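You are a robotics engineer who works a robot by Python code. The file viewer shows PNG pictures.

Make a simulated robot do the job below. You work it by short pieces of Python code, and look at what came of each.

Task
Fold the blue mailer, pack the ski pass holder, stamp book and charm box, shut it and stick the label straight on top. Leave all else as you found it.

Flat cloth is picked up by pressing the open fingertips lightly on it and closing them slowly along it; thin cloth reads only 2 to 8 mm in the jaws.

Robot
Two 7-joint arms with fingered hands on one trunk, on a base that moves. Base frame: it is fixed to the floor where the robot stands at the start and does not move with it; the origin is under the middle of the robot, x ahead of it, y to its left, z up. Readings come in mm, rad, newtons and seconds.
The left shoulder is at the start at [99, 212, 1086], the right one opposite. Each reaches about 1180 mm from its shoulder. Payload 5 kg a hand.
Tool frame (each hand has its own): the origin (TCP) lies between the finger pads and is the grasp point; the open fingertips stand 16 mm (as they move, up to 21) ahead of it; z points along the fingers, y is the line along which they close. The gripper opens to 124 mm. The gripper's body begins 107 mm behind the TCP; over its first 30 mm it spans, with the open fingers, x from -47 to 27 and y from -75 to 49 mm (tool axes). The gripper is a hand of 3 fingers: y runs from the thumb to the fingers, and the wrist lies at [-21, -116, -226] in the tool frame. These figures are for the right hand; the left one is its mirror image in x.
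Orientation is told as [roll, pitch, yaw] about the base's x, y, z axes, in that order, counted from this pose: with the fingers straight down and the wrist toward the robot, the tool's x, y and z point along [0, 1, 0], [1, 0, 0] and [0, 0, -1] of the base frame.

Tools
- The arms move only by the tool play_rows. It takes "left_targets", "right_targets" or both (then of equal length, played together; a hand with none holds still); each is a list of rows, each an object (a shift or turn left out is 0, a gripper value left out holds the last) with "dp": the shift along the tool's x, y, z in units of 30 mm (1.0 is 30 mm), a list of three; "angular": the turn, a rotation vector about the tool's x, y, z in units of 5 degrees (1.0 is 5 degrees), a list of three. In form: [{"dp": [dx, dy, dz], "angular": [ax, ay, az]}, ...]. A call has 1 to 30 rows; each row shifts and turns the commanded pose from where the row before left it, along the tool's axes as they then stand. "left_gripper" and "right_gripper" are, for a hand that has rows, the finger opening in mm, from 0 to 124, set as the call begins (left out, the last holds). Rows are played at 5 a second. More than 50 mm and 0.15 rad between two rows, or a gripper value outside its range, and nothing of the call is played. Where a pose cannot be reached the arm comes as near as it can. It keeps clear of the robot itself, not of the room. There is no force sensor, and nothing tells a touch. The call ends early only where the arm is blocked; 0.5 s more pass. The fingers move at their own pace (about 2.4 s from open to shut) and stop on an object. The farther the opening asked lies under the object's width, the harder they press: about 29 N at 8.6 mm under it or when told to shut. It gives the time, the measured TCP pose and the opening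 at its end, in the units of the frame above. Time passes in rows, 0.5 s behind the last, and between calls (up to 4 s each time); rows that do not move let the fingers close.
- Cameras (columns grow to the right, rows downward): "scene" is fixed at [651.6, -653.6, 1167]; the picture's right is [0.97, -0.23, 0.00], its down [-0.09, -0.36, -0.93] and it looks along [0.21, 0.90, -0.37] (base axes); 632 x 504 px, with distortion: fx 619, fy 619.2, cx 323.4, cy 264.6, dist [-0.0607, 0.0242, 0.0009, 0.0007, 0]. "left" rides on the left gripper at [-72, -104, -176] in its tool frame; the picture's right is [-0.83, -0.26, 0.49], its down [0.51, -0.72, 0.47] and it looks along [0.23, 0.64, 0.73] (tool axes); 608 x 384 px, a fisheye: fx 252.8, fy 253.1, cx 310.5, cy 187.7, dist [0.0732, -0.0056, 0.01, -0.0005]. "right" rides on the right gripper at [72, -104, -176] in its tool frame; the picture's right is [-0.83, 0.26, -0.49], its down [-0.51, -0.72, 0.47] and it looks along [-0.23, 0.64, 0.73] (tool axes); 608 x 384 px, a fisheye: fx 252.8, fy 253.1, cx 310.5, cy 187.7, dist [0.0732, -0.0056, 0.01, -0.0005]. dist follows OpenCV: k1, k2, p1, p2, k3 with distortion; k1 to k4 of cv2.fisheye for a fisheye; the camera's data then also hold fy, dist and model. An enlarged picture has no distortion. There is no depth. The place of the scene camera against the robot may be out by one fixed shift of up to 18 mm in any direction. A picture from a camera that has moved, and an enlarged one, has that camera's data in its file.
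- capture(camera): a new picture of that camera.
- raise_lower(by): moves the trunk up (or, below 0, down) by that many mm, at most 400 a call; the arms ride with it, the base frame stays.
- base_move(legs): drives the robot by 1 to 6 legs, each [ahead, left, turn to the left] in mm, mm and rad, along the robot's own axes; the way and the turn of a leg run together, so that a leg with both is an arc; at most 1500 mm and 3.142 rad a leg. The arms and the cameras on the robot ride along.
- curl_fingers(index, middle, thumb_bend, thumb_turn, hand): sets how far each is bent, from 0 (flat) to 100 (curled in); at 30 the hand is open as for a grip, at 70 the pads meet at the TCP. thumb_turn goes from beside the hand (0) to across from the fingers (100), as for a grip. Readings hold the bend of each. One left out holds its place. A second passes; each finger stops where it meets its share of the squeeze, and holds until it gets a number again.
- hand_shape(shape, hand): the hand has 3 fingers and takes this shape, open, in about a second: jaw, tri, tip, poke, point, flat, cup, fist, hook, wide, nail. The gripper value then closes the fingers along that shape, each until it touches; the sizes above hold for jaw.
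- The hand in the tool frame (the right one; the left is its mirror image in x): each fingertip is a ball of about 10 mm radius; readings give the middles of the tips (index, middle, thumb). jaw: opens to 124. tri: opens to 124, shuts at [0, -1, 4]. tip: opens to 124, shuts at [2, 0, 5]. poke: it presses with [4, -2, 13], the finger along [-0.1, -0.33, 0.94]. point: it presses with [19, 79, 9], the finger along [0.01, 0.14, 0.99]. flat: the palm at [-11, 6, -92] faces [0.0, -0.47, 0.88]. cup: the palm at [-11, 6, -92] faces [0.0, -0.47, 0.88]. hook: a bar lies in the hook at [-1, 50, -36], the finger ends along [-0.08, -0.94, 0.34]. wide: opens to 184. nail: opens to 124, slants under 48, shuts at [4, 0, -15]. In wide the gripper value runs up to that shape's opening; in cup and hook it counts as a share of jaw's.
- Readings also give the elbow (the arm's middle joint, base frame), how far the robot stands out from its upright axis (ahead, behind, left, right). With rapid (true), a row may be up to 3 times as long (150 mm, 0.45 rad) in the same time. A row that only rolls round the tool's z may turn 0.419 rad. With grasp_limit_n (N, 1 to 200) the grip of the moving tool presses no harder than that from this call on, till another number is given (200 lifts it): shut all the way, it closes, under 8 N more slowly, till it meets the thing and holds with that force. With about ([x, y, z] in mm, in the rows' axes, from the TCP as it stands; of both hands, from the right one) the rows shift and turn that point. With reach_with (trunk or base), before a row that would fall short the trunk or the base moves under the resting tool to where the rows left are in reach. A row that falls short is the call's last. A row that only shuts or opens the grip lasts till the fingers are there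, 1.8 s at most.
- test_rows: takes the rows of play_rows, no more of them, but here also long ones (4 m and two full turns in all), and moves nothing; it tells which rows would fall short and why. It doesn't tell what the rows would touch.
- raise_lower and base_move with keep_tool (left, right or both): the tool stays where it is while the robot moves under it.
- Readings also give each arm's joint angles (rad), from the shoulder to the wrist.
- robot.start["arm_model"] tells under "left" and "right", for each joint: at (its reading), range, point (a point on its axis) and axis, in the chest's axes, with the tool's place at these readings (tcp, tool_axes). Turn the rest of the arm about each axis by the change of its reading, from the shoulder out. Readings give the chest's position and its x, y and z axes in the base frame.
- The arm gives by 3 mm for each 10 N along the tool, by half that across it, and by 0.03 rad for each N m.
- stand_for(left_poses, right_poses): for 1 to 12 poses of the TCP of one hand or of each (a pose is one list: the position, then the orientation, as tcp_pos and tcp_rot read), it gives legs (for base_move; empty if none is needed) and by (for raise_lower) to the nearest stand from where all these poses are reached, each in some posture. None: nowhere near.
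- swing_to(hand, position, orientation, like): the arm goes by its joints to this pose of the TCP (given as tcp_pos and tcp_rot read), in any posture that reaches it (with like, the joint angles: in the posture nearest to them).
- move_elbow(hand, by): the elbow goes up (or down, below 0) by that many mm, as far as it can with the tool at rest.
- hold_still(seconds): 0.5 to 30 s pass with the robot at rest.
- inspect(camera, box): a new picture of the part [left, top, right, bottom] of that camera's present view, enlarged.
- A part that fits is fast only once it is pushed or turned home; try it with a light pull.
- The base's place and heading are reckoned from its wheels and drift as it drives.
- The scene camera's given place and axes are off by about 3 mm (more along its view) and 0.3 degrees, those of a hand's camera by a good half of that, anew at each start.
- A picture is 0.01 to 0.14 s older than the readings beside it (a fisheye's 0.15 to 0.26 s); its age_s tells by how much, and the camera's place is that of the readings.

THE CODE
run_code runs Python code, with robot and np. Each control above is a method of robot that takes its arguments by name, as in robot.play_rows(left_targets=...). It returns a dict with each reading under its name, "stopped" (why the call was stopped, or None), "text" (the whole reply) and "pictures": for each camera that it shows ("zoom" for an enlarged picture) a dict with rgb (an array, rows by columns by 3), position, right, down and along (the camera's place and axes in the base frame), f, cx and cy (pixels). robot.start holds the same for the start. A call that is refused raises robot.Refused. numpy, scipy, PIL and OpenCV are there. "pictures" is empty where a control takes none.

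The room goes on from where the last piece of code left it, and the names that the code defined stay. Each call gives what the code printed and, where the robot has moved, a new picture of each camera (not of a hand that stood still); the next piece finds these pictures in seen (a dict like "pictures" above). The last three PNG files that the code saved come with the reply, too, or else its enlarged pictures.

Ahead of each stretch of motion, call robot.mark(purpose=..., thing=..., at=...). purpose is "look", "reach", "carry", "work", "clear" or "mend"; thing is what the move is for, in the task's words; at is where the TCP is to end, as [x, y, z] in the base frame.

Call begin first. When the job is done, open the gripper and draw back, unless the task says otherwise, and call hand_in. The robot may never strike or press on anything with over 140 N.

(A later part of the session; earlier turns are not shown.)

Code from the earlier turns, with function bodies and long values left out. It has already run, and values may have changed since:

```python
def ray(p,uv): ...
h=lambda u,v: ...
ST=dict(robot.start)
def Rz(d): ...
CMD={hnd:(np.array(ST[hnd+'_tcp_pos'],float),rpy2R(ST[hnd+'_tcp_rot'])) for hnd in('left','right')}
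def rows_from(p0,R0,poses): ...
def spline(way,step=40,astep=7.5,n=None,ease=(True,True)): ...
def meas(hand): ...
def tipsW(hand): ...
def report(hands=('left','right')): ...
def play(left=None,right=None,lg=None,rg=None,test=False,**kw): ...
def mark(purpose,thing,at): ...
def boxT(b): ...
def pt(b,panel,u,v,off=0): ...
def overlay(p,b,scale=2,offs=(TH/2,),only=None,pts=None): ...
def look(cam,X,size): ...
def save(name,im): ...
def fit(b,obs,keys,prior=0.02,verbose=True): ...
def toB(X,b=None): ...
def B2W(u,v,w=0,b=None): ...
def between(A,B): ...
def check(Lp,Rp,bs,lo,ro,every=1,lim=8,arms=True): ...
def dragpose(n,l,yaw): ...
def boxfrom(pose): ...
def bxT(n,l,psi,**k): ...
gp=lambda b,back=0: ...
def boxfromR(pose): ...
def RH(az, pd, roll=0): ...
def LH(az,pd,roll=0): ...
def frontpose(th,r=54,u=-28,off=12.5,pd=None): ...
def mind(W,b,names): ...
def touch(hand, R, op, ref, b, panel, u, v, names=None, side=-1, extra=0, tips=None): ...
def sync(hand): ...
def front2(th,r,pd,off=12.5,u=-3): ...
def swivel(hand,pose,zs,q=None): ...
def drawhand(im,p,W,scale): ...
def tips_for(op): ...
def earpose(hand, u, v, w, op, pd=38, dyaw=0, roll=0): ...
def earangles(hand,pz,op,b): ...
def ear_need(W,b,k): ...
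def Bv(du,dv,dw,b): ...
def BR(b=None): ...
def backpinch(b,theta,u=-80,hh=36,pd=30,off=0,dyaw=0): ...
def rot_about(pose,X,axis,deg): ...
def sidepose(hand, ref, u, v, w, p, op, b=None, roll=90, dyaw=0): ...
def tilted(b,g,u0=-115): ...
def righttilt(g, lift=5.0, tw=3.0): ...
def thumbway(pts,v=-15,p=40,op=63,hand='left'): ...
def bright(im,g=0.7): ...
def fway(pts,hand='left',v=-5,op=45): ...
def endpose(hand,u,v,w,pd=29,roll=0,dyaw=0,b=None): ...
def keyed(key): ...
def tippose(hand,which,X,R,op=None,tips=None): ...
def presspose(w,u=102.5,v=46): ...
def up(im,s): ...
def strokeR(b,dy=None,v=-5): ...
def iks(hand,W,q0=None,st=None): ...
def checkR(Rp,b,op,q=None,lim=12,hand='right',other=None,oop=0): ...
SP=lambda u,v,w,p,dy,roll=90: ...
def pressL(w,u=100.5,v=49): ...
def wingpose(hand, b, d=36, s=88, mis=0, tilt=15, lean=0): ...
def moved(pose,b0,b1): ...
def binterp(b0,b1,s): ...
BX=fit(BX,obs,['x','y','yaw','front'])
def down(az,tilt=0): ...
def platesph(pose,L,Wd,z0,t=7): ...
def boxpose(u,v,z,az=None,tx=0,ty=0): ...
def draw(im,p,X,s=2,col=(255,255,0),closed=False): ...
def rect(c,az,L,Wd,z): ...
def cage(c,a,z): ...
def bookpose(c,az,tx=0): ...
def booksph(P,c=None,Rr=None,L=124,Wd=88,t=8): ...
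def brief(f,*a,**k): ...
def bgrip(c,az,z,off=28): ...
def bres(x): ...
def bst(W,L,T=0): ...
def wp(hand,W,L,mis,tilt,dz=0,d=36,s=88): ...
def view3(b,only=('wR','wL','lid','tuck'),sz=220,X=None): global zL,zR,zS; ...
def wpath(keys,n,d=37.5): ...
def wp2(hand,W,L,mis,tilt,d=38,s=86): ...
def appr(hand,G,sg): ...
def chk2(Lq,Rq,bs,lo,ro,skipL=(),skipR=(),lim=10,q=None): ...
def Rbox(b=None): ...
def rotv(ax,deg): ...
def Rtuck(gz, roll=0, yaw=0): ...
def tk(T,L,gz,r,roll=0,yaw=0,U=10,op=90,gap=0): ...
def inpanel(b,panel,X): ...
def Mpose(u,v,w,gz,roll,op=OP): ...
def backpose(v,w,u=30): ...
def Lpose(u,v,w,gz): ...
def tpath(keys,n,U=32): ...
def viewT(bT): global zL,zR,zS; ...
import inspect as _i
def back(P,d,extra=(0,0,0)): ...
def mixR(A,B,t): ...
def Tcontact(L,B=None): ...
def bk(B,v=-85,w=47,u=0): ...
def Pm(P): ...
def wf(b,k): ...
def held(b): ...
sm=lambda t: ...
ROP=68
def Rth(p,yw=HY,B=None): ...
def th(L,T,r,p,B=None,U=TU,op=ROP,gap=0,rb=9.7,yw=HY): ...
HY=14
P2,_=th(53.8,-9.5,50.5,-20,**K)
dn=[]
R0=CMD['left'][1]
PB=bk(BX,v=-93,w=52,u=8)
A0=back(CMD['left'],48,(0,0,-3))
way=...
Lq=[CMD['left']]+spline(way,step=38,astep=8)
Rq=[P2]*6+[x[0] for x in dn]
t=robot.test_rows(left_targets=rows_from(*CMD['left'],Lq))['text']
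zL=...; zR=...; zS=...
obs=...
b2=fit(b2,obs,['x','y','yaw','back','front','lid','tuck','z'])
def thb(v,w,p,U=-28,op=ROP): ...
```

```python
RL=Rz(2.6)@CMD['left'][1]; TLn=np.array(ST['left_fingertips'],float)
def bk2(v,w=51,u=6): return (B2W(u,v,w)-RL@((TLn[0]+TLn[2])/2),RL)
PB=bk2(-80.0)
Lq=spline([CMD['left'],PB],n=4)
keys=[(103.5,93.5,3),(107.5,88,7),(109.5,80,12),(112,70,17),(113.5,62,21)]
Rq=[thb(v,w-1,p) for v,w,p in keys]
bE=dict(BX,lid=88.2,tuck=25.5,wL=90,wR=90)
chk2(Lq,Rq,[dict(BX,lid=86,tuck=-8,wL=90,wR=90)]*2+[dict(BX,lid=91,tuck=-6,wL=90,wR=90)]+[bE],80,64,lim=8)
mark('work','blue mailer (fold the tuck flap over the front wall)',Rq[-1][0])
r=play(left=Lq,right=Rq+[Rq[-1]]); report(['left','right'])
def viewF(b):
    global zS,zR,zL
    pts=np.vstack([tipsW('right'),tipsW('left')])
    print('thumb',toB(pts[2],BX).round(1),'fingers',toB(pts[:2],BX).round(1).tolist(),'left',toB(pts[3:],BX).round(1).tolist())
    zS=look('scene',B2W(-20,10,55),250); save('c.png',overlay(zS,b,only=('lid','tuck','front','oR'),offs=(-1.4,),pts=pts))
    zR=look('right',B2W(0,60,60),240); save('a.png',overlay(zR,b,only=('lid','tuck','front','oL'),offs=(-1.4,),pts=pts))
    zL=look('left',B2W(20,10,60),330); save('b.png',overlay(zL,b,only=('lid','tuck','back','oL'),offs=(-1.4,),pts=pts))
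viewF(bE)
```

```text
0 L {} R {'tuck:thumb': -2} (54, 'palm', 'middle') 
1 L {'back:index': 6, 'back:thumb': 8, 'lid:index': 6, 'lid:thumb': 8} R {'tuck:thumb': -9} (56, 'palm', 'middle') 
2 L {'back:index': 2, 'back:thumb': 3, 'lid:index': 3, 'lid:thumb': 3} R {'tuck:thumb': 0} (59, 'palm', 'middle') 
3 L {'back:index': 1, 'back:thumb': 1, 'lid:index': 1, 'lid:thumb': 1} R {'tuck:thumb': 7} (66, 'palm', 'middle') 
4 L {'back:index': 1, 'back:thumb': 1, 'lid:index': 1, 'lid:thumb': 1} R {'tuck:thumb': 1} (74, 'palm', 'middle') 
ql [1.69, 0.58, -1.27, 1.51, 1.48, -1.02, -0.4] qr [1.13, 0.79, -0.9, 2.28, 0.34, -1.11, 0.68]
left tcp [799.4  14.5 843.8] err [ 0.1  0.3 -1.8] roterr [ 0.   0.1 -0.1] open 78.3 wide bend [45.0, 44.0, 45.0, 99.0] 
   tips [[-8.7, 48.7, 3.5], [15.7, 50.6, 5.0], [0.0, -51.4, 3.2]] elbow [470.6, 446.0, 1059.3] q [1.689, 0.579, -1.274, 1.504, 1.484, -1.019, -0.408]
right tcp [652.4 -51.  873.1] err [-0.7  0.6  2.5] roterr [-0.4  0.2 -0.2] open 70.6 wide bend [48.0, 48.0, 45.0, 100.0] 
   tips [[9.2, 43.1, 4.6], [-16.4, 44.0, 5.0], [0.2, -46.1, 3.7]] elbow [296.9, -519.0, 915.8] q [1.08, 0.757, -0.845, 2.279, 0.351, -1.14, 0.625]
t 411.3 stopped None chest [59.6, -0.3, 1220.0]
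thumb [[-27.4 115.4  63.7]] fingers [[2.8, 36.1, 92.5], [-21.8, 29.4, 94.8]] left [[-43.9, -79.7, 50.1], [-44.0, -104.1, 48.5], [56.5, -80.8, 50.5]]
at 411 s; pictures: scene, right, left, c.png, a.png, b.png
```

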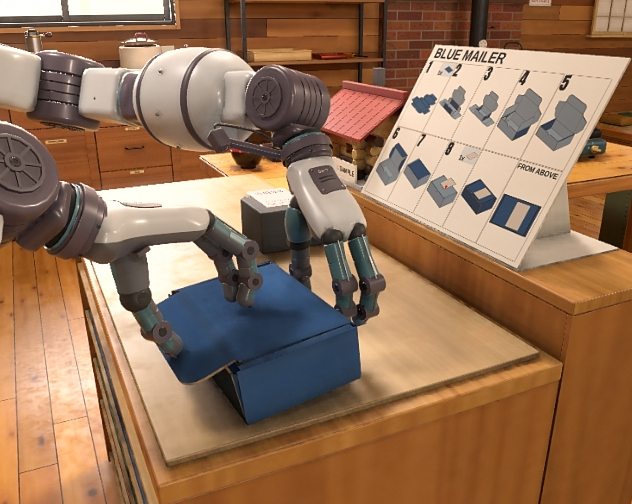

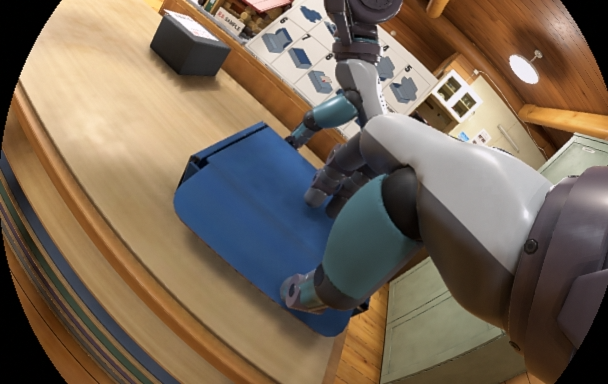

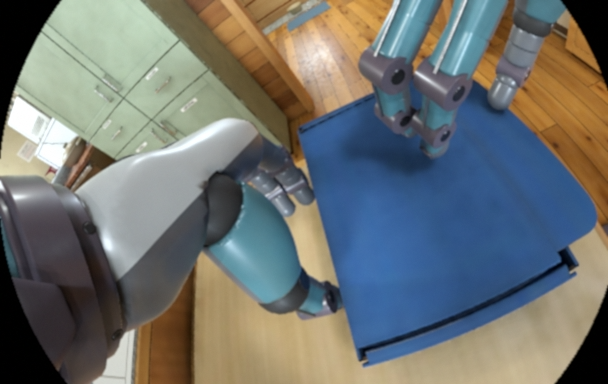

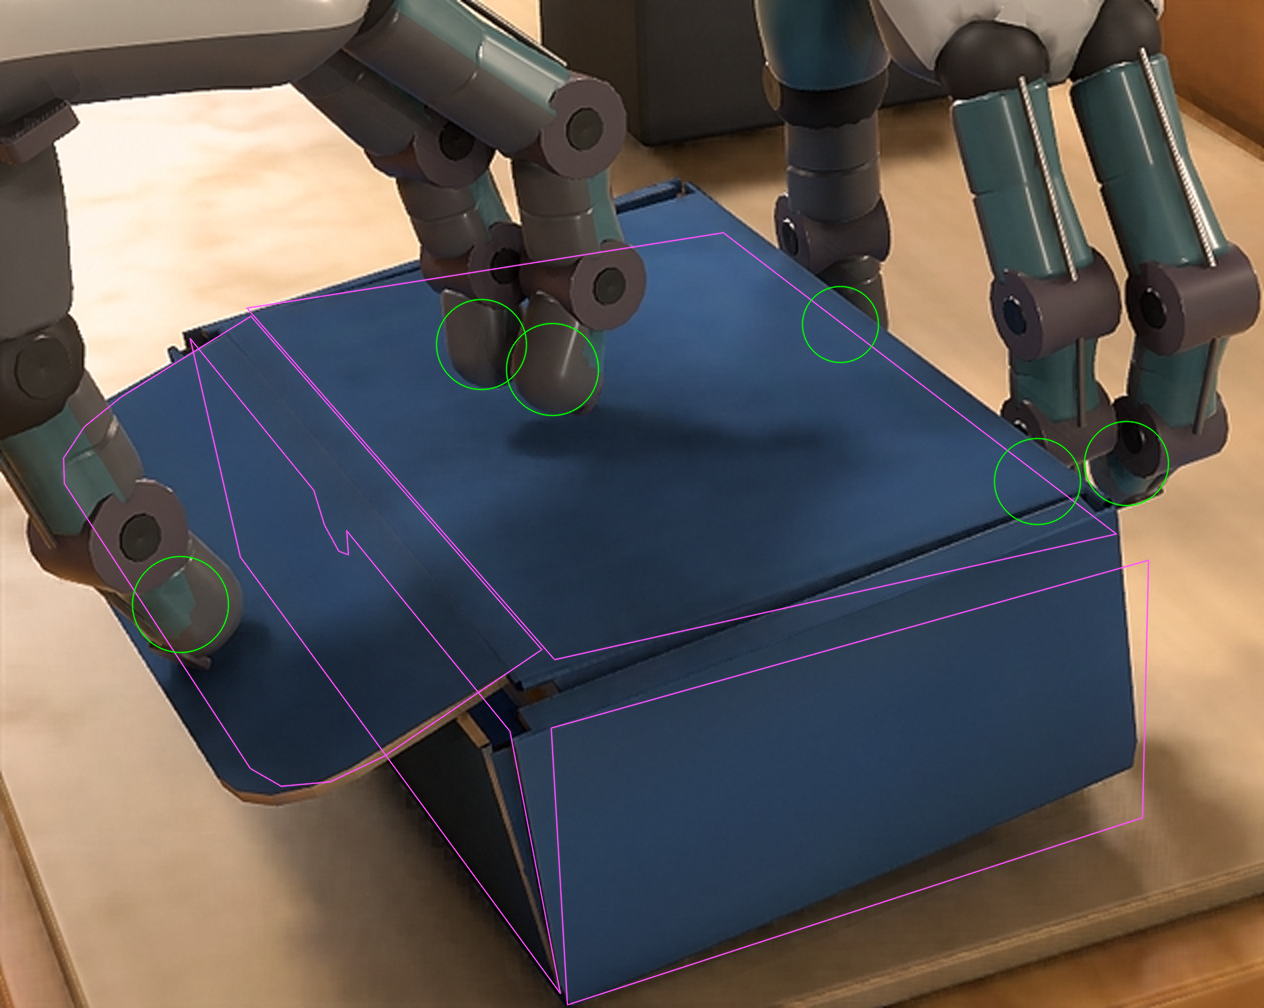

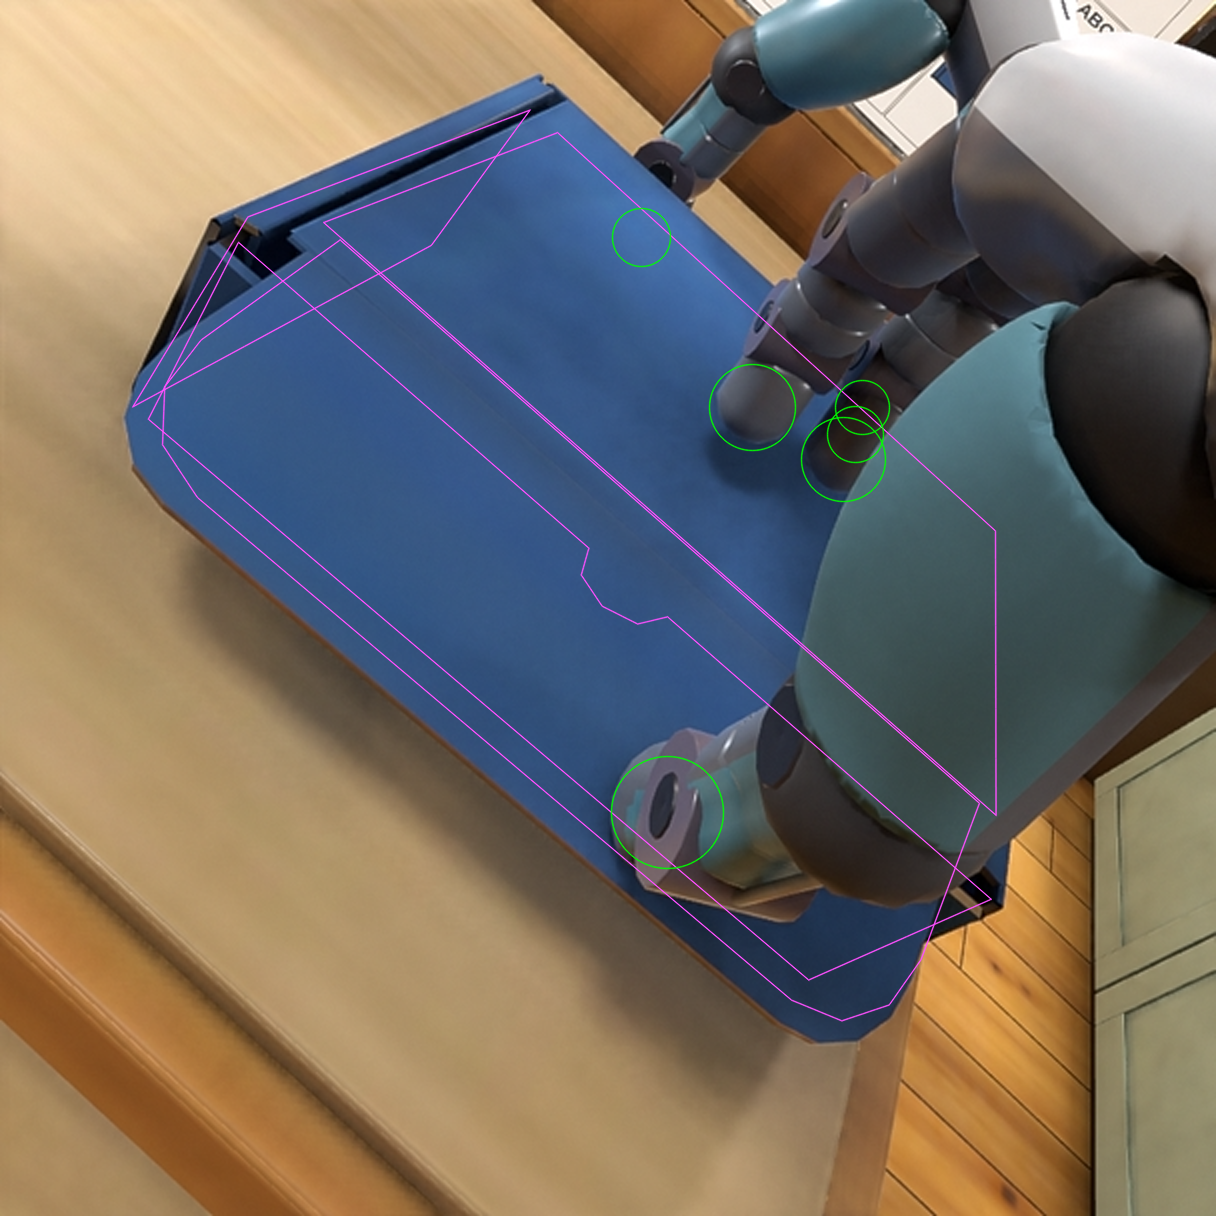

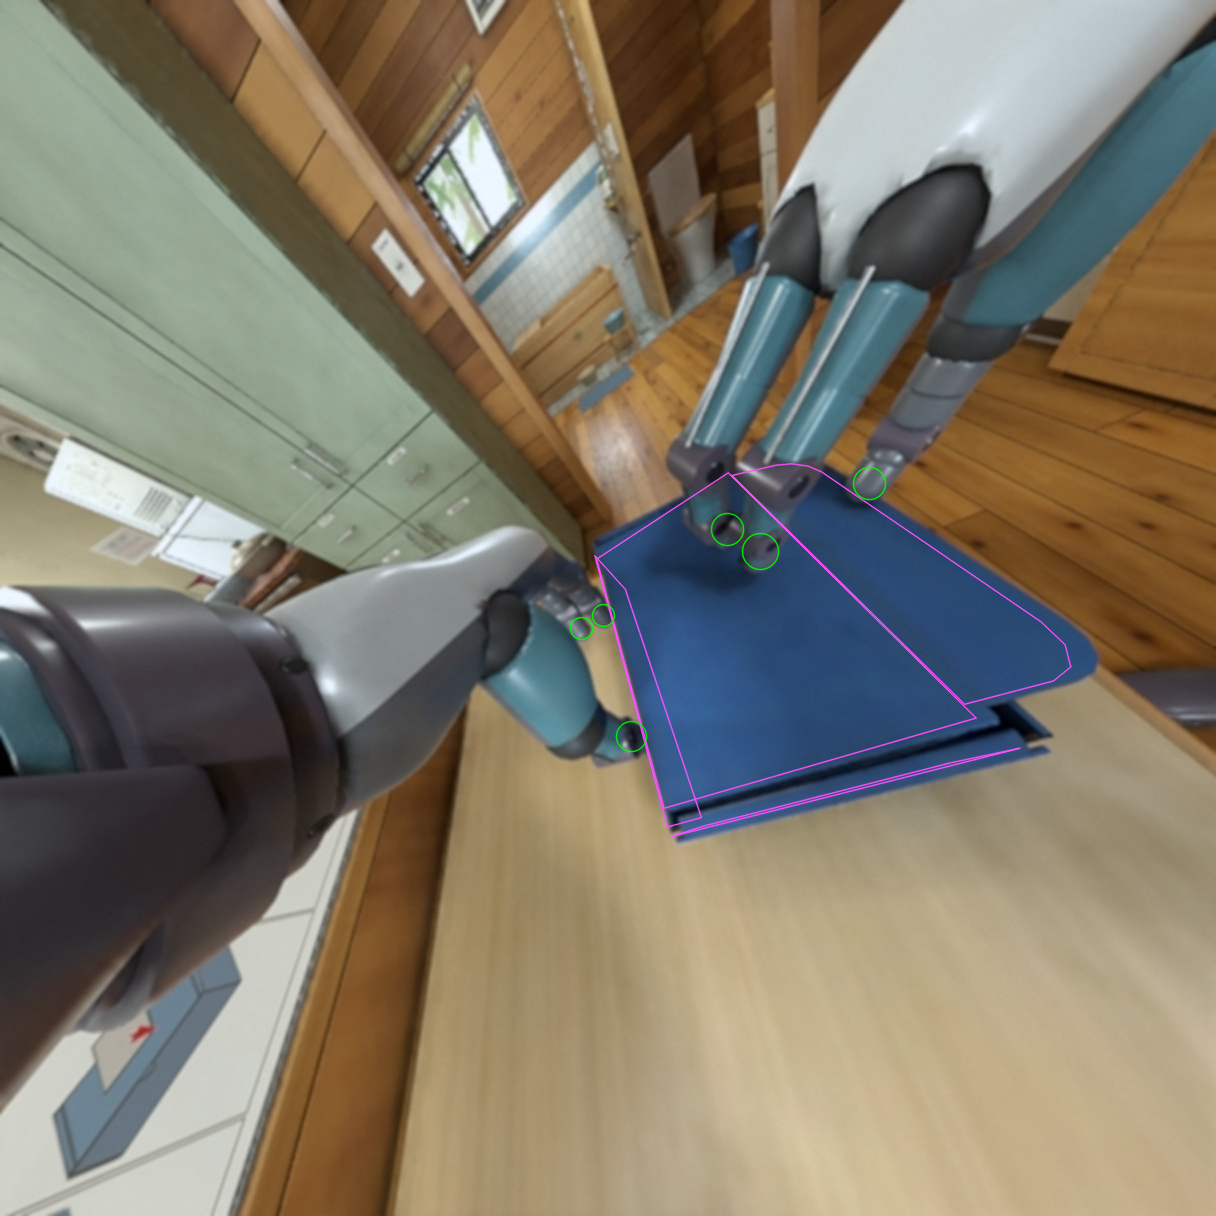

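```python
obs=[(zS,'lid',-97.5,-258,0,(519,684)),(zS,'oR',-171.5,-67.7,-1,(1117,510)),(zS,'oR',-108,-67.7,-1,(1134,766)),(zS,'oR',-171.5,67.7,-1,(514,740)),(zS,'front',-105,129,0,(487,748)),(zS,'oL',171.5,-67.7,-1,(680,181)),(zS,'oL',171.5,67.7,-1,(185,333)),(zS,'front',105,129,-1,(169,350)),(zS,'tuck',-70.5,-316,-1,(222,778)),
(zR,'lid',97.5,-258,-1,(288,238)),(zR,'oL',171.5,-67.7,-1,(540,76)),(zR,'oL',171.5,67.7,-1,(212,218)),(zR,'front',105,129,0,(208,244)),(zR,'front',-105,129,0,(978,914)),(zR,'tuck',81.5,-313,-1,(132,466)),(zR,'tuck',70.5,-316,-1,(162,506))]
b3=fit(dict(bE,rx=-5,tuck=15,lid=90),obs,['x','y','yaw','z','rx','back','front','lid','tuck'])
pts=np.vstack([tipsW('right'),tipsW('left')])
save('c.png',overlay(zS,b3,only=('lid','tuck','front','oR'),offs=(-1.4,),pts=pts))
save('a.png',overlay(zR,b3,only=('lid','tuck','front','oL'),offs=(-1.4,),pts=pts))
print('thumb',inpanel(b3,'tuck',pts[2]).round(1))
for nm,X in (('hingeL',pt(b3,'lid',56,-129)),('hingeR',pt(b3,'lid',-44,-129)),('frontbottomL',pt(b3,'base',100,66)),('frontbottomR',pt(b3,'base',-100,66)),('backbottom',pt(b3,'base',0,-66))): print(nm,toB(X,BX).round(1))
```

```text
{'x': 719.2, 'y': -12.4, 'yaw': 106.1, 'z': 797.3, 'rx': -6.2, 'back': 87.4, 'front': 84.3, 'lid': 91.0, 'tuck': 16.4} res [1.3 0.5 0.8 0.1 1.3 0.4 0.4 0.5 0.8 1.2 1.1 1.2 1.  0.6 2.  0.9]
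thumb [[ -29.7 -304.   -15.7]]
hingeL [[ 57.7 -62.1  75.7]]
hingeR [[-42.3 -61.7  75.7]]
frontbottomL [[102.1  65.2  -1.4]]
frontbottomR [[-97.9  65.8  -1.4]]
backbottom [[  1.7 -65.7  12.8]]
at 411 s; pictures: c.png, a.png
```

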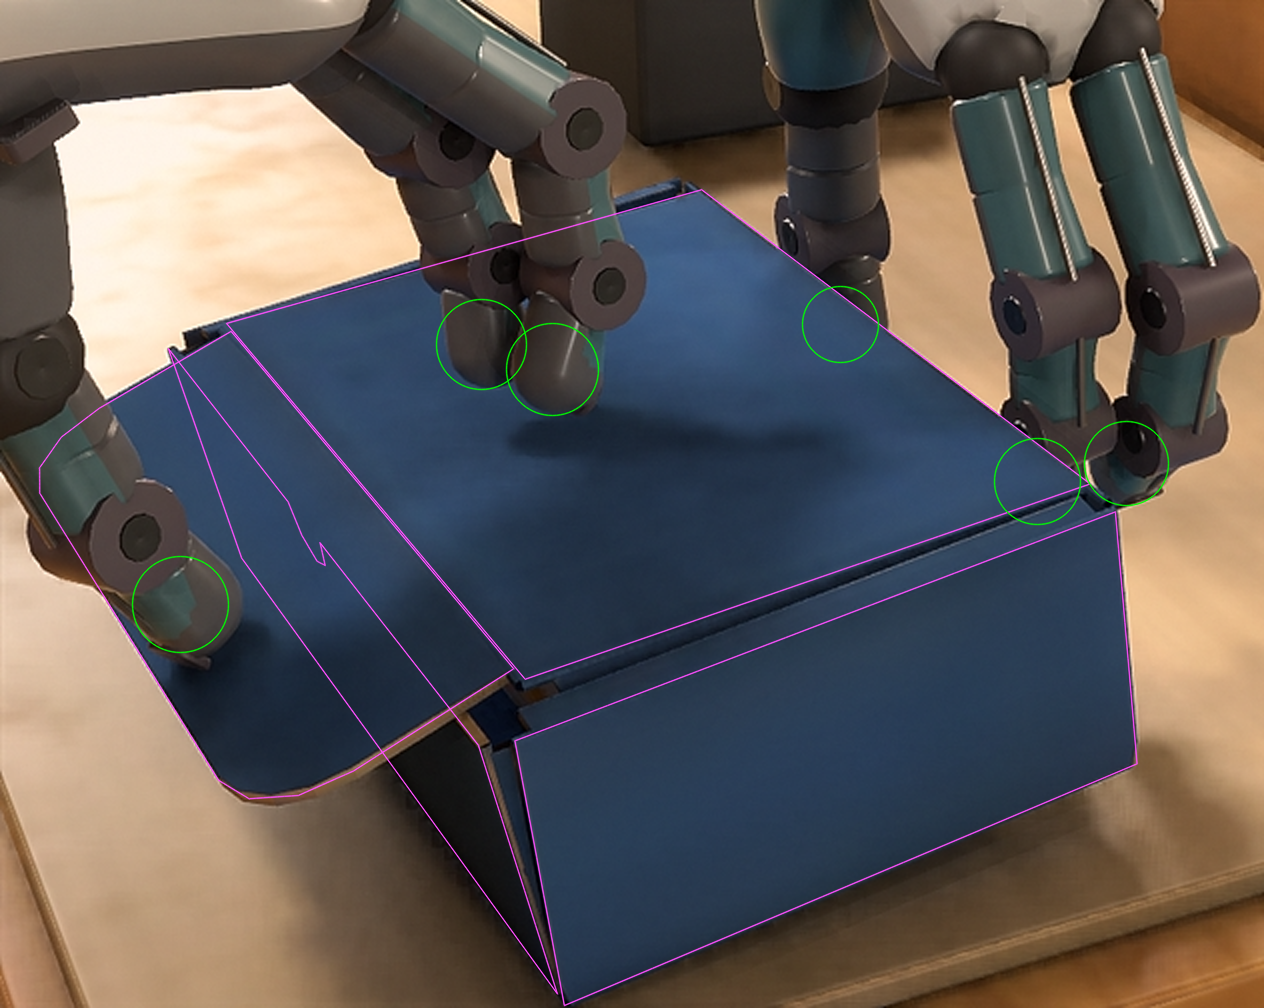

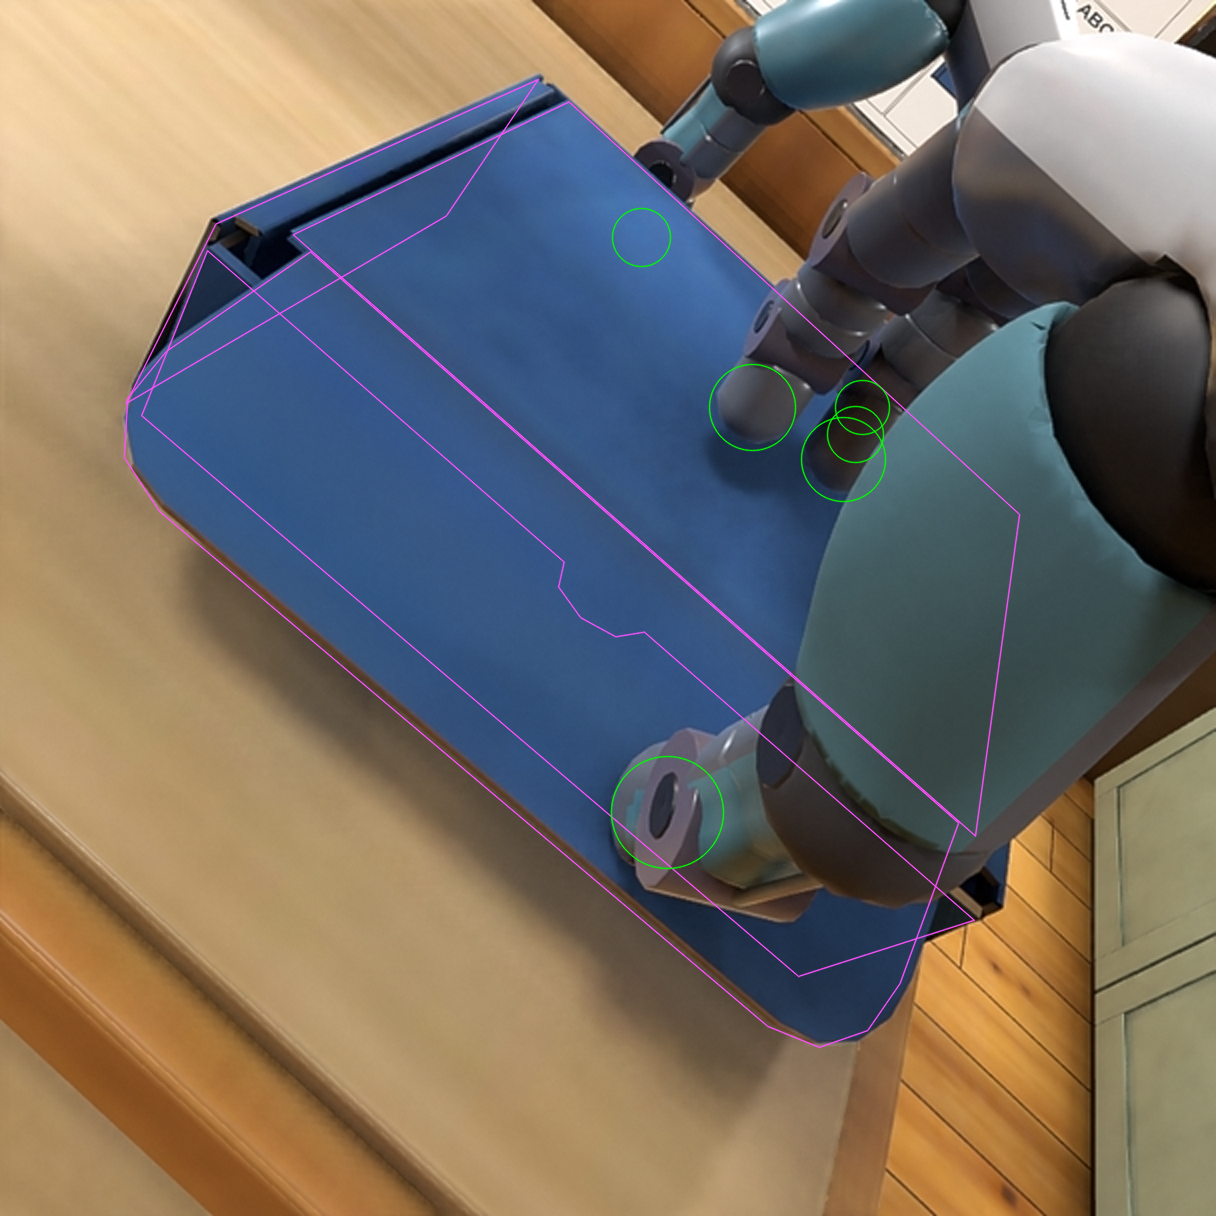

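```python
Pm_,Rm_=meas('right'); TT=np.array(ST['right_fingertips'],float)
for px,du in (((208,664),-4),((203,660),0),((196,655),4)):
    d=ray(zS,h(*px))[0]; o=zS['position']; nrm=Rm_[:,0]; X0=tipsW('right')[2]+du*nrm
    X=o+d*((X0-o)@nrm)/(d@nrm); print(px,(Rm_.T@(X-tipsW('right')[2])).round(1),inpanel(b3,'tuck',X).round(1))
BX.update(x=719.4,y=-12.4,yaw=106.1,z=790.4,back=87.6,front=84.2); ZT_=790.4; Uv=Rz(BX['yaw'])[:,0]; Vv=Rz(BX['yaw'])[:,1]
def BW(u,v,w): return (boxT(BX)@np.array([u,v,w,1.]))[:3]
print('hinge now',toB(pt(b3,'lid',6,-129),BX).round(1),'flat',toB(pt(BX,'lid',6,-129),BX).round(1),'thumb',toB(tipsW('right')[2],BX).round(1),'left',toB(tipsW('left'),BX).round(1).tolist())
for L in (91,90,89,88,87,86,85,84,82,80,77,74,71):
    T=Tcontact(L); b=dict(BX,lid=L,tuck=T); print(L,round(T,1),'CE',round(-258-inpanel(b,'tuck',pt(b,'front',30,129,0))[0][1],1),'abs',round(92.4-L-T),'corner',toB(pt(b,'tuck',0,-315,-1.4),BX).round(1)[0,1:],'crease',toB(pt(b,'tuck',0,-258),BX).round(1)[0,1:])
```

```text
(208, 664) [-4.  -2.6 13. ] [[ -34.3 -305.6   -2.7]]
(203, 660) [-0. -2. 14.] [[ -30.3 -306.    -1.7]]
(196, 655) [ 4.  -1.6 14.5] [[ -26.3 -306.6   -1.1]]
hinge now [[  6.  -61.5  76.9]] flat [[  6.  -68.6  62.9]] thumb [[-29.6 115.7  64.9]] left [[-45.6, -79.4, 51.3], [-45.6, -103.9, 49.7], [54.9, -80.3, 51.7]]
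91 10.5 CE 12.4 abs -9 corner [116.8  58.5] crease [60.3 66.1]
90 20.2 CE 13.3 abs -18 corner [114.9  52.2] crease [60.2 68.3]
89 28.9 CE 14.4 abs -26 corner [112.2  47.3] crease [60.1 70.6]
88 36.5 CE 15.9 abs -32 corner [109.   43.7] crease [60.  72.8]
87 43.1 CE 17.5 abs -38 corner [105.8  41.4] crease [59.8 75.1]
86 48.6 CE 19.3 abs -42 corner [102.7  40. ] crease [59.6 77.3]
85 53.4 CE 21.2 abs -46 corner [99.9 39.5] crease [59.3 79.6]
84 57.6 CE 23.2 abs -49 corner [97.3 39.6] crease [59.  81.8]
82 64.3 CE 27.4 abs -54 corner [92.9 41. ] crease [58.2 86.2]
80 69.7 CE 31.6 abs -57 corner [89.4 43.5] crease [57.4 90.6]
77 75.9 CE 38.2 abs -60 corner [85.  48.3] crease [55.7 97.2]
74 80.7 CE 44.9 abs -62 corner [81.5 53.8] crease [ 53.8 103.7]
71 84.7 CE 51.7 abs -63 corner [78.3 59.7] crease [ 51.5 110. ]
at 411 s; pictures: none, as the robot has not moved
```

```python
ROP=84
eL=meas('left')[0]-CMD['left'][0]; print('left offset',eL.round(1))
def bk3(v,w,u=6): return (BW(u,v,w)-RL@((TLn[0]+TLn[2])/2)-eL,RL)
def thb(v,w,p,U=-29,op=None): return tippose('right',2,BW(U,v,w),Rth(p,HY),op=op or ROP)
def tipstate(v,w):
    H=toB(pt(BX,'lid',0,-129),BX)[0,1:]; d=np.array([v,w])-H; D=np.hypot(*d); T=np.degrees(np.arccos((D*D-129**2-57**2)/(2*129*57)))
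    thq=np.degrees(np.arctan2(d[1],d[0])+np.arctan2(57*np.sin(np.radians(T)),129+57*np.cos(np.radians(T))))
    return dict(BX,wL=90,wR=90,tuck=T,lid=180-BX['back']-thq)
KB=[(108.4,63.7,25),(110.8,56.6,28),(113.5,51.5,30),(116,46,31),(116.5,42,32),(110,41,33),(103,43,33),(96,51,33),(89.5,64,31),(83,79,27),(72,82,23)]
bsB=[dict(BX,wL=90,wR=90,lid=L,tuck=Tcontact(L)) for L in (88.8,87.7,87.4,87.3,87.1)]+[tipstate(v-10.5,w-1) for v,w,p in KB[5:]]
print([(round(b['lid']),round(b['tuck'])) for b in bsB])
Rq=[thb(*k) for k in KB]
chk2([bk3(-75.8,71)],Rq,bsB,80,76,skipL=('back','lid'),lim=8)
print([[round(-inpanel(b,'lid',P[0]+P[1]@tips_for(84)[0])[0][k]-(129 if k==1 else 0)) for k in (1,2)] for P,b in zip(Rq,bsB)])
print(robot.test_rows(right_targets=rows_from(*CMD['right'],Rq))['text'])
```

```text
left offset [ 0.1  0.3 -1.8]
[(89, 31), (88, 39), (87, 41), (87, 41), (87, 42), (85, 53), (81, 64), (76, 74), (70, 83), (63, 89), (59, 100)]
0 L {} R {'tuck:thumb': 3} (63, 'palm', 'middle') 
1 L {} R {'tuck:thumb': 1} (71, 'palm', 'middle') 
2 L {} R {'tuck:thumb': 0} (78, 'palm', 'middle') 
3 L {} R {'tuck:thumb': -3} (83, 'palm', 'middle') 
4 L {} R {'lid:index': 6, 'tuck:thumb': -4} (86, 'palm', 'middle') 
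5 L {} R {'lid:index': 3, 'lid:middle': 7, 'tuck:thumb': -5} (82, 'palm', 'middle') 
6 L {} R {'lid:index': 1, 'lid:middle': 5, 'tuck:thumb': -5} (74, 'palm', 'middle') 
7 L {} R {'lid:index': 2, 'lid:middle': 7, 'tuck:thumb': -5} (65, 'palm', 'middle') 
8 L {} R {'front:thumb': 2, 'lid:index': 4, 'tuck:thumb': -5} (53, 'palm', 'middle') 
9 L {} R {'front:thumb': 7, 'lid:index': 5, 'tuck:thumb': -5} (38, 'palm', 'middle') 
10 L {} R {'lid:index': 5, 'tuck:thumb': -5} (21, 'palm', 'middle') 
ql [1.71, 0.59, -1.26, 1.54, 1.48, -1.04, -0.38] qr [1.14, 0.69, -0.84, 2.19, 0.37, -1.12, 0.59]
[[90, 36], [95, 31], [99, 28], [102, 24], [103, 21], [98, 18], [93, 15], [89, 17], [87, 19], [84, 20], [72, 20]]
every row is in reach
right fingertips at the last pose, as now bent (base frame): [[731.0, -6.0, 905.0], [744.0, -27.0, 908.0], [664.0, -57.0, 873.0]]
at 411 s; pictures: scene
```

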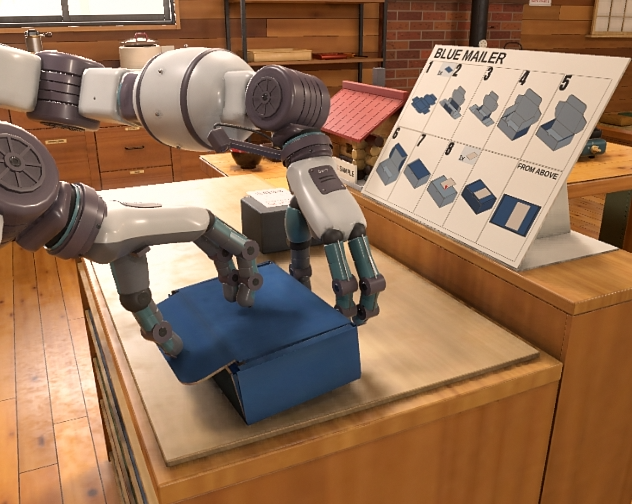

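```python
Lq=[bk3(*k) for k in ((-79.5,60),(-78.5,76),(-74,86.8),(-69.6,86.3),(-70.8,82.5),(-73,77.5),(-74.8,73.3),(-75.7,71),(-75.7,71))]
cur=toB(CMD['right'][0]+CMD['right'][1]@tips_for(68)[2],BX)[0]; print(cur.round(1))
Rq=[thb(cur[1],cur[2],21.5,op=77),thb(cur[1],cur[2],22),thb(cur[1],cur[2],22.5),thb(cur[1],cur[2],23),thb(112,63,23.5),thb(110,62.6,24),thb(108.3,62.3,24.6),thb(107.4,62,25),thb(107.4,62,25)]
mark('mend','blue mailer (press its lifted back edge down and hold it)',Lq[-1][0])
r=play(left=Lq,right=Rq,rg=ROP); report(['left','right'])
bE=dict(BX,wL=90,wR=90,lid=88.8,tuck=Tcontact(88.8))
def viewF(b,lz=True):
    global zS,zR,zL
    pts=np.vstack([tipsW('right'),tipsW('left')]); nl=pts[2]+meas('right')[1]@np.array([0,-2,14.])
    print('thumb',toB(pts[2],BX).round(1),'nail',toB(nl,BX).round(1),'fingers',toB(pts[:2],BX).round(1).tolist(),'left',toB(pts[3:],BX).round(1).tolist())
    zS=look('scene',B2W(-20,10,55),250); save('c.png',overlay(zS,b,only=('lid','tuck','front','oR'),offs=(-1.4,),pts=pts))
    zR=look('right',B2W(0,60,60),240); save('a.png',overlay(zR,b,only=('lid','tuck','front','oL'),offs=(-1.4,),pts=pts))
    if lz: zL=look('left',B2W(10,-70,60),150); save('b.png',overlay(zL,b,only=('lid',),offs=(-1.4,),pts=pts))
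viewF(bE)
```

```text
[-30.1 113.8  63.2]
left tcp [795.3  14.1 863.3] err [ 0.4 -0.2 -1.8] roterr [ 0.1  0.  -0.2] open 80.5 wide bend [44.0, 44.0, 44.0, 100.0] 
   tips [[-9.2, 49.0, 4.9], [15.7, 50.6, 5.0], [1.2, -50.3, 2.4]] elbow [467.6, 447.5, 1069.3] q [1.71, 0.59, -1.269, 1.532, 1.489, -1.037, -0.382]
right tcp [663.1 -45.2 878.5] err [-0.8  0.2  3.2] roterr [-0.5  0.4  0.1] open 85.9 wide bend [43.0, 43.0, 42.0, 99.0] 
   tips [[8.8, 51.5, 4.9], [-14.5, 51.8, 4.6], [-0.9, -54.7, 4.8]] elbow [291.8, -514.7, 906.7] q [1.061, 0.744, -0.84, 2.269, 0.284, -1.087, 0.627]
t 413.5 stopped None chest [59.4, -0.4, 1220.3]
thumb [[-30.3 109.3  63.3]] nail [[-30.8 105.2  49.8]] fingers [[5.3, 17.7, 104.7], [-17.2, 12.3, 107.6]] left [[-45.1, -74.8, 69.4], [-44.8, -99.8, 69.2], [54.7, -77.7, 72.0]]
at 414 s; pictures: scene, right, left, c.png, a.png, b.png
```

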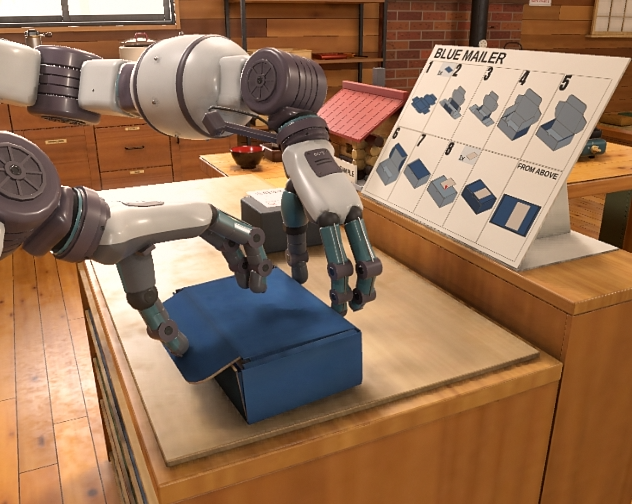

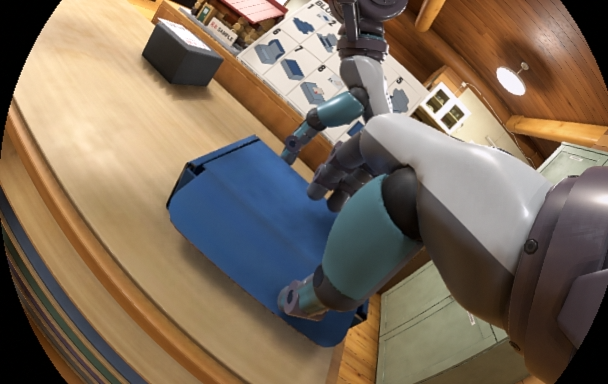

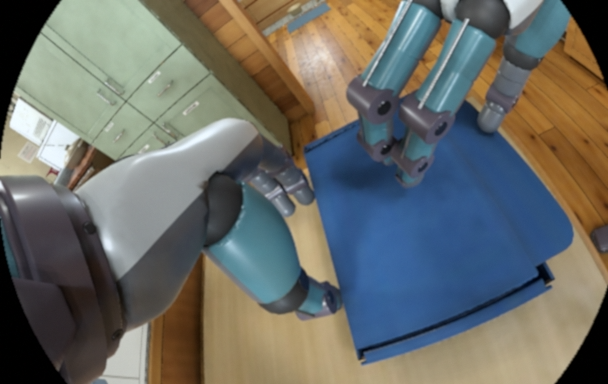

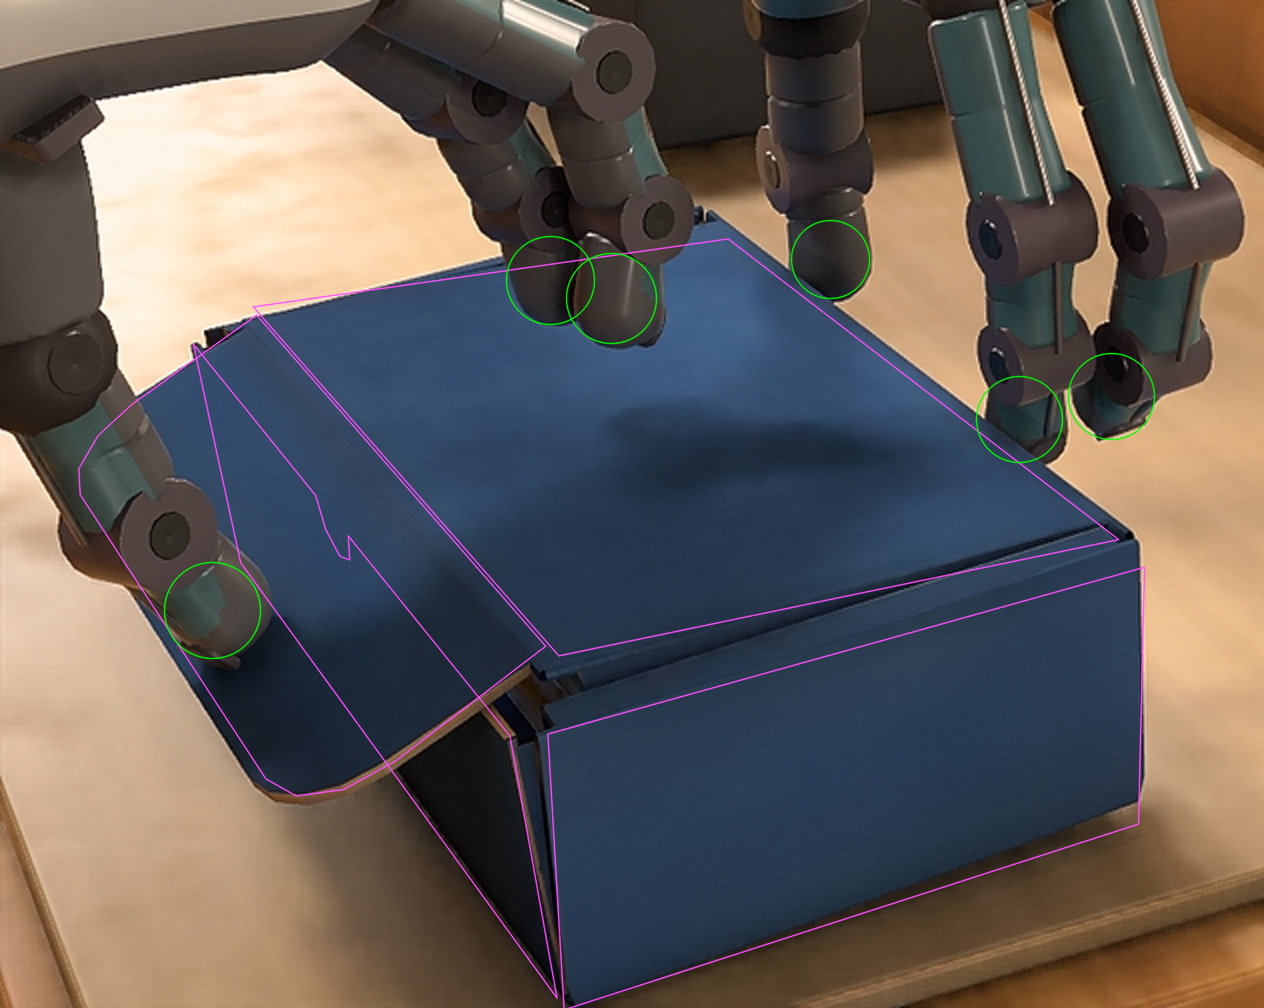

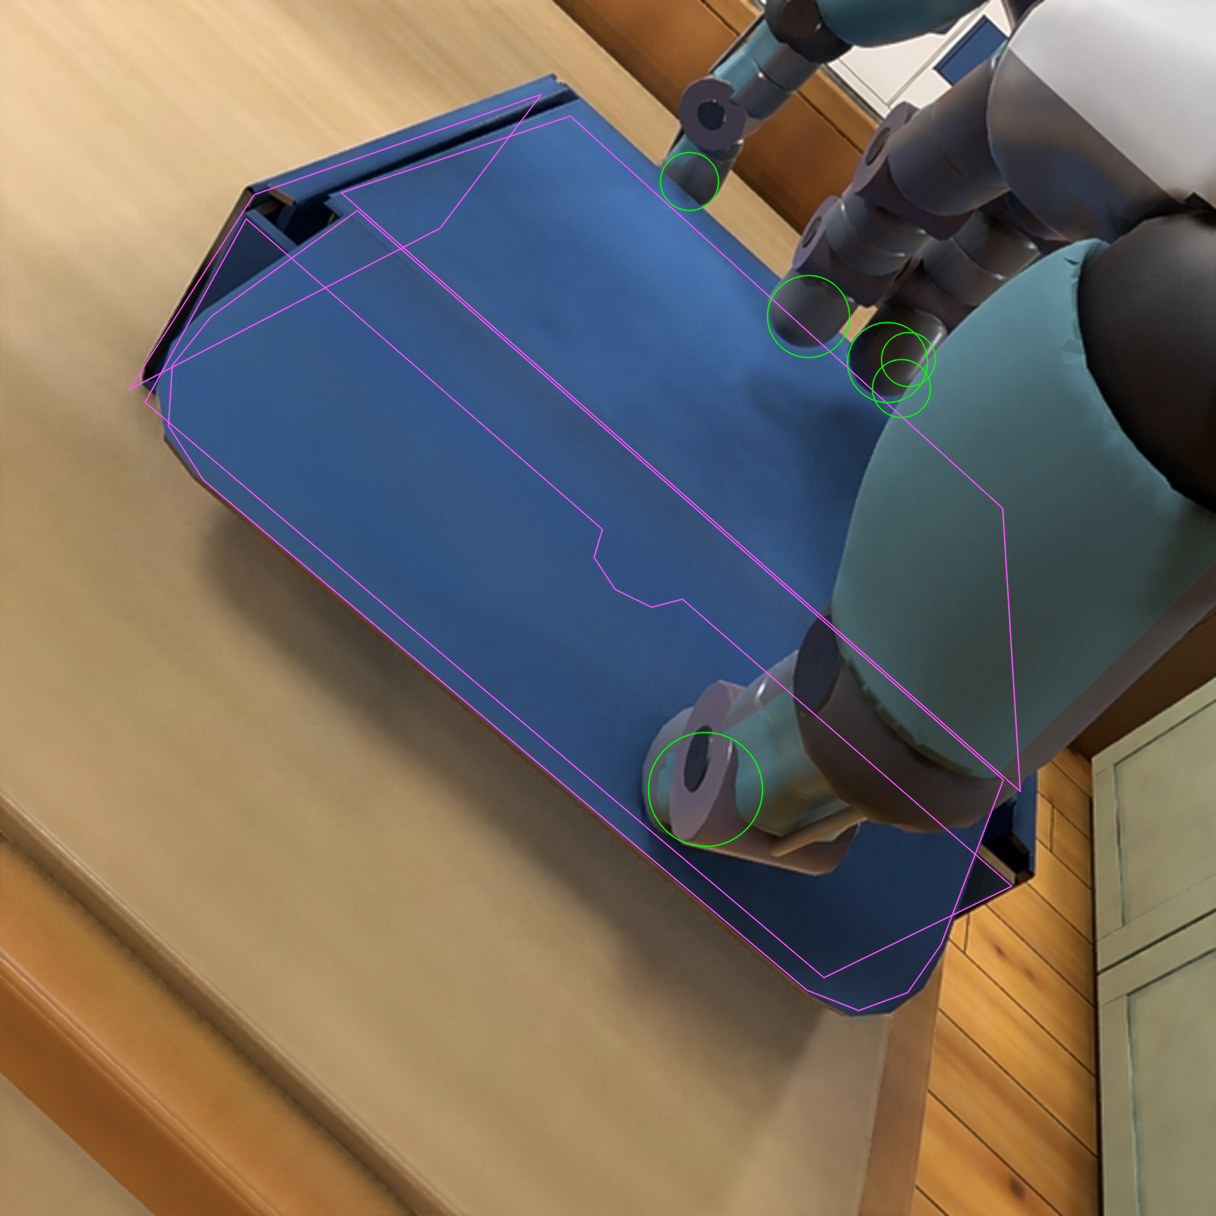

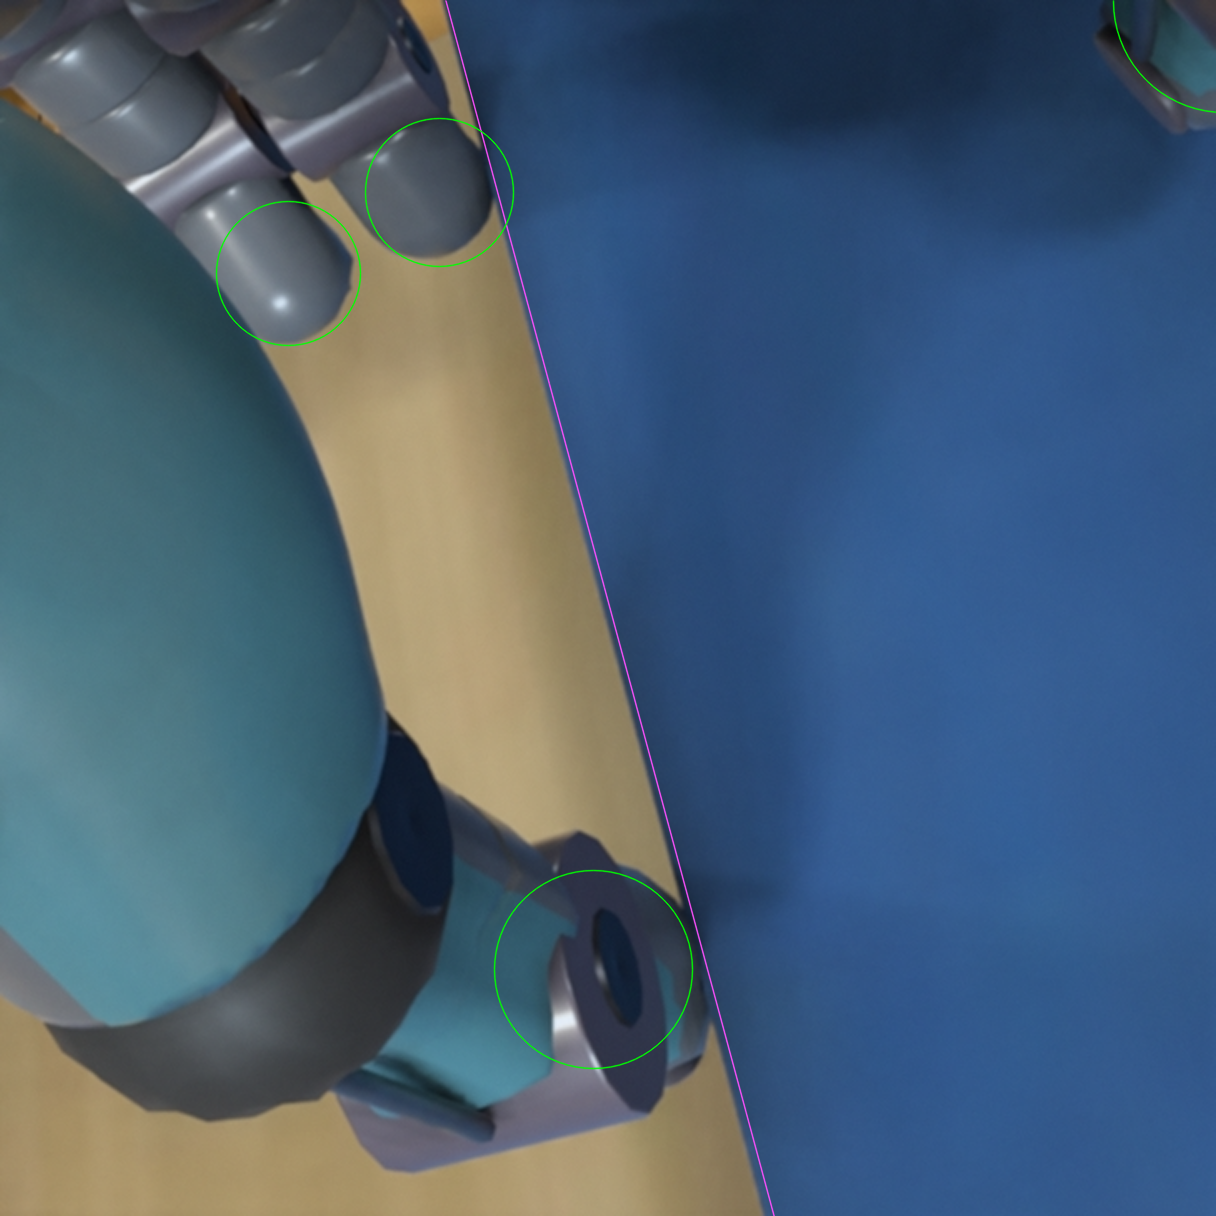

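```python
obs=[(zS,'lid',-97.5,-258,0,(538,674)),(zS,'oR',-171.5,-67.7,-1,(1139,541)),(zS,'oR',-108,-67.7,-1,(1140,801)),(zS,'oR',-171.5,67.7,-1,(538,737)),(zS,'front',-105,129,0,(514,739)),(zS,'oL',171.5,-67.7,-1,(701,208)),(zS,'oL',171.5,67.7,-1,(205,331)),(zS,'front',105,129,-1,(192,346)),(zS,'tuck',-70.5,-316,-1,(258,787)),
(zR,'lid',97.5,-258,-1,(326,199)),(zR,'oL',171.5,-67.7,-1,(553,75)),(zR,'oL',171.5,67.7,-1,(248,186)),(zR,'front',105,129,0,(246,211)),(zR,'front',-105,129,0,(1014,882)),(zR,'tuck',81.5,-313,-1,(163,434)),(zR,'tuck',70.5,-316,-1,(196,476)),(zR,'lid',97.5,-129,-1,(583,99))]
b3=fit(dict(bE,rx=-2,tuck=25,lid=90),obs,['x','y','yaw','z','rx','back','front','lid','tuck'])
pts=np.vstack([tipsW('right'),tipsW('left')]); nl=pts[2]+meas('right')[1]@np.array([0,-2,14.])
print('nail',inpanel(b3,'tuck',nl).round(1))
for nm,X in (('hingeL',pt(b3,'lid',55,-129)),('hingeR',pt(b3,'lid',-45,-129)),('frontbottomL',pt(b3,'base',100,66)),('frontbottomR',pt(b3,'base',-100,66)),('backbottom',pt(b3,'base',0,-66)),('corner',pt(b3,'tuck',-30,-315,-1.4))): print(nm,toB(X,BX).round(1))
z1=look('scene',pt(b3,'lid',-20,-129),105); save('c.png',overlay(z1,b3,only=('lid',),offs=(-1.4,),pts=pts))
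z2=look('right',pt(b3,'lid',55,-129),70); save('a.png',overlay(z2,b3,only=('lid',),offs=(-1.4,),pts=pts[3:]))
```

```text
{'x': 720.8, 'y': -11.8, 'yaw': 105.8, 'z': 793.9, 'rx': -2.9, 'back': 87.0, 'front': 85.2, 'lid': 90.5, 'tuck': 26.4} res [2.2 0.7 1.2 0.6 1.3 0.7 0.7 0.8 0.4 1.1 1.5 1.5 0.8 0.9 1.1 1.8 0.7]
nail [[ -31.5 -305.7   -2.4]]
hingeL [[ 54.8 -67.9  69.8]]
hingeR [[-45.2 -67.3  69.8]]
frontbottomL [[100.5  63.9   0.2]]
frontbottomR [[-99.5  64.9   0.2]]
backbottom [[ -0.2 -67.4   6.8]]
corner [[-29.3 113.1  44.7]]
at 414 s; pictures: c.png, a.png
```

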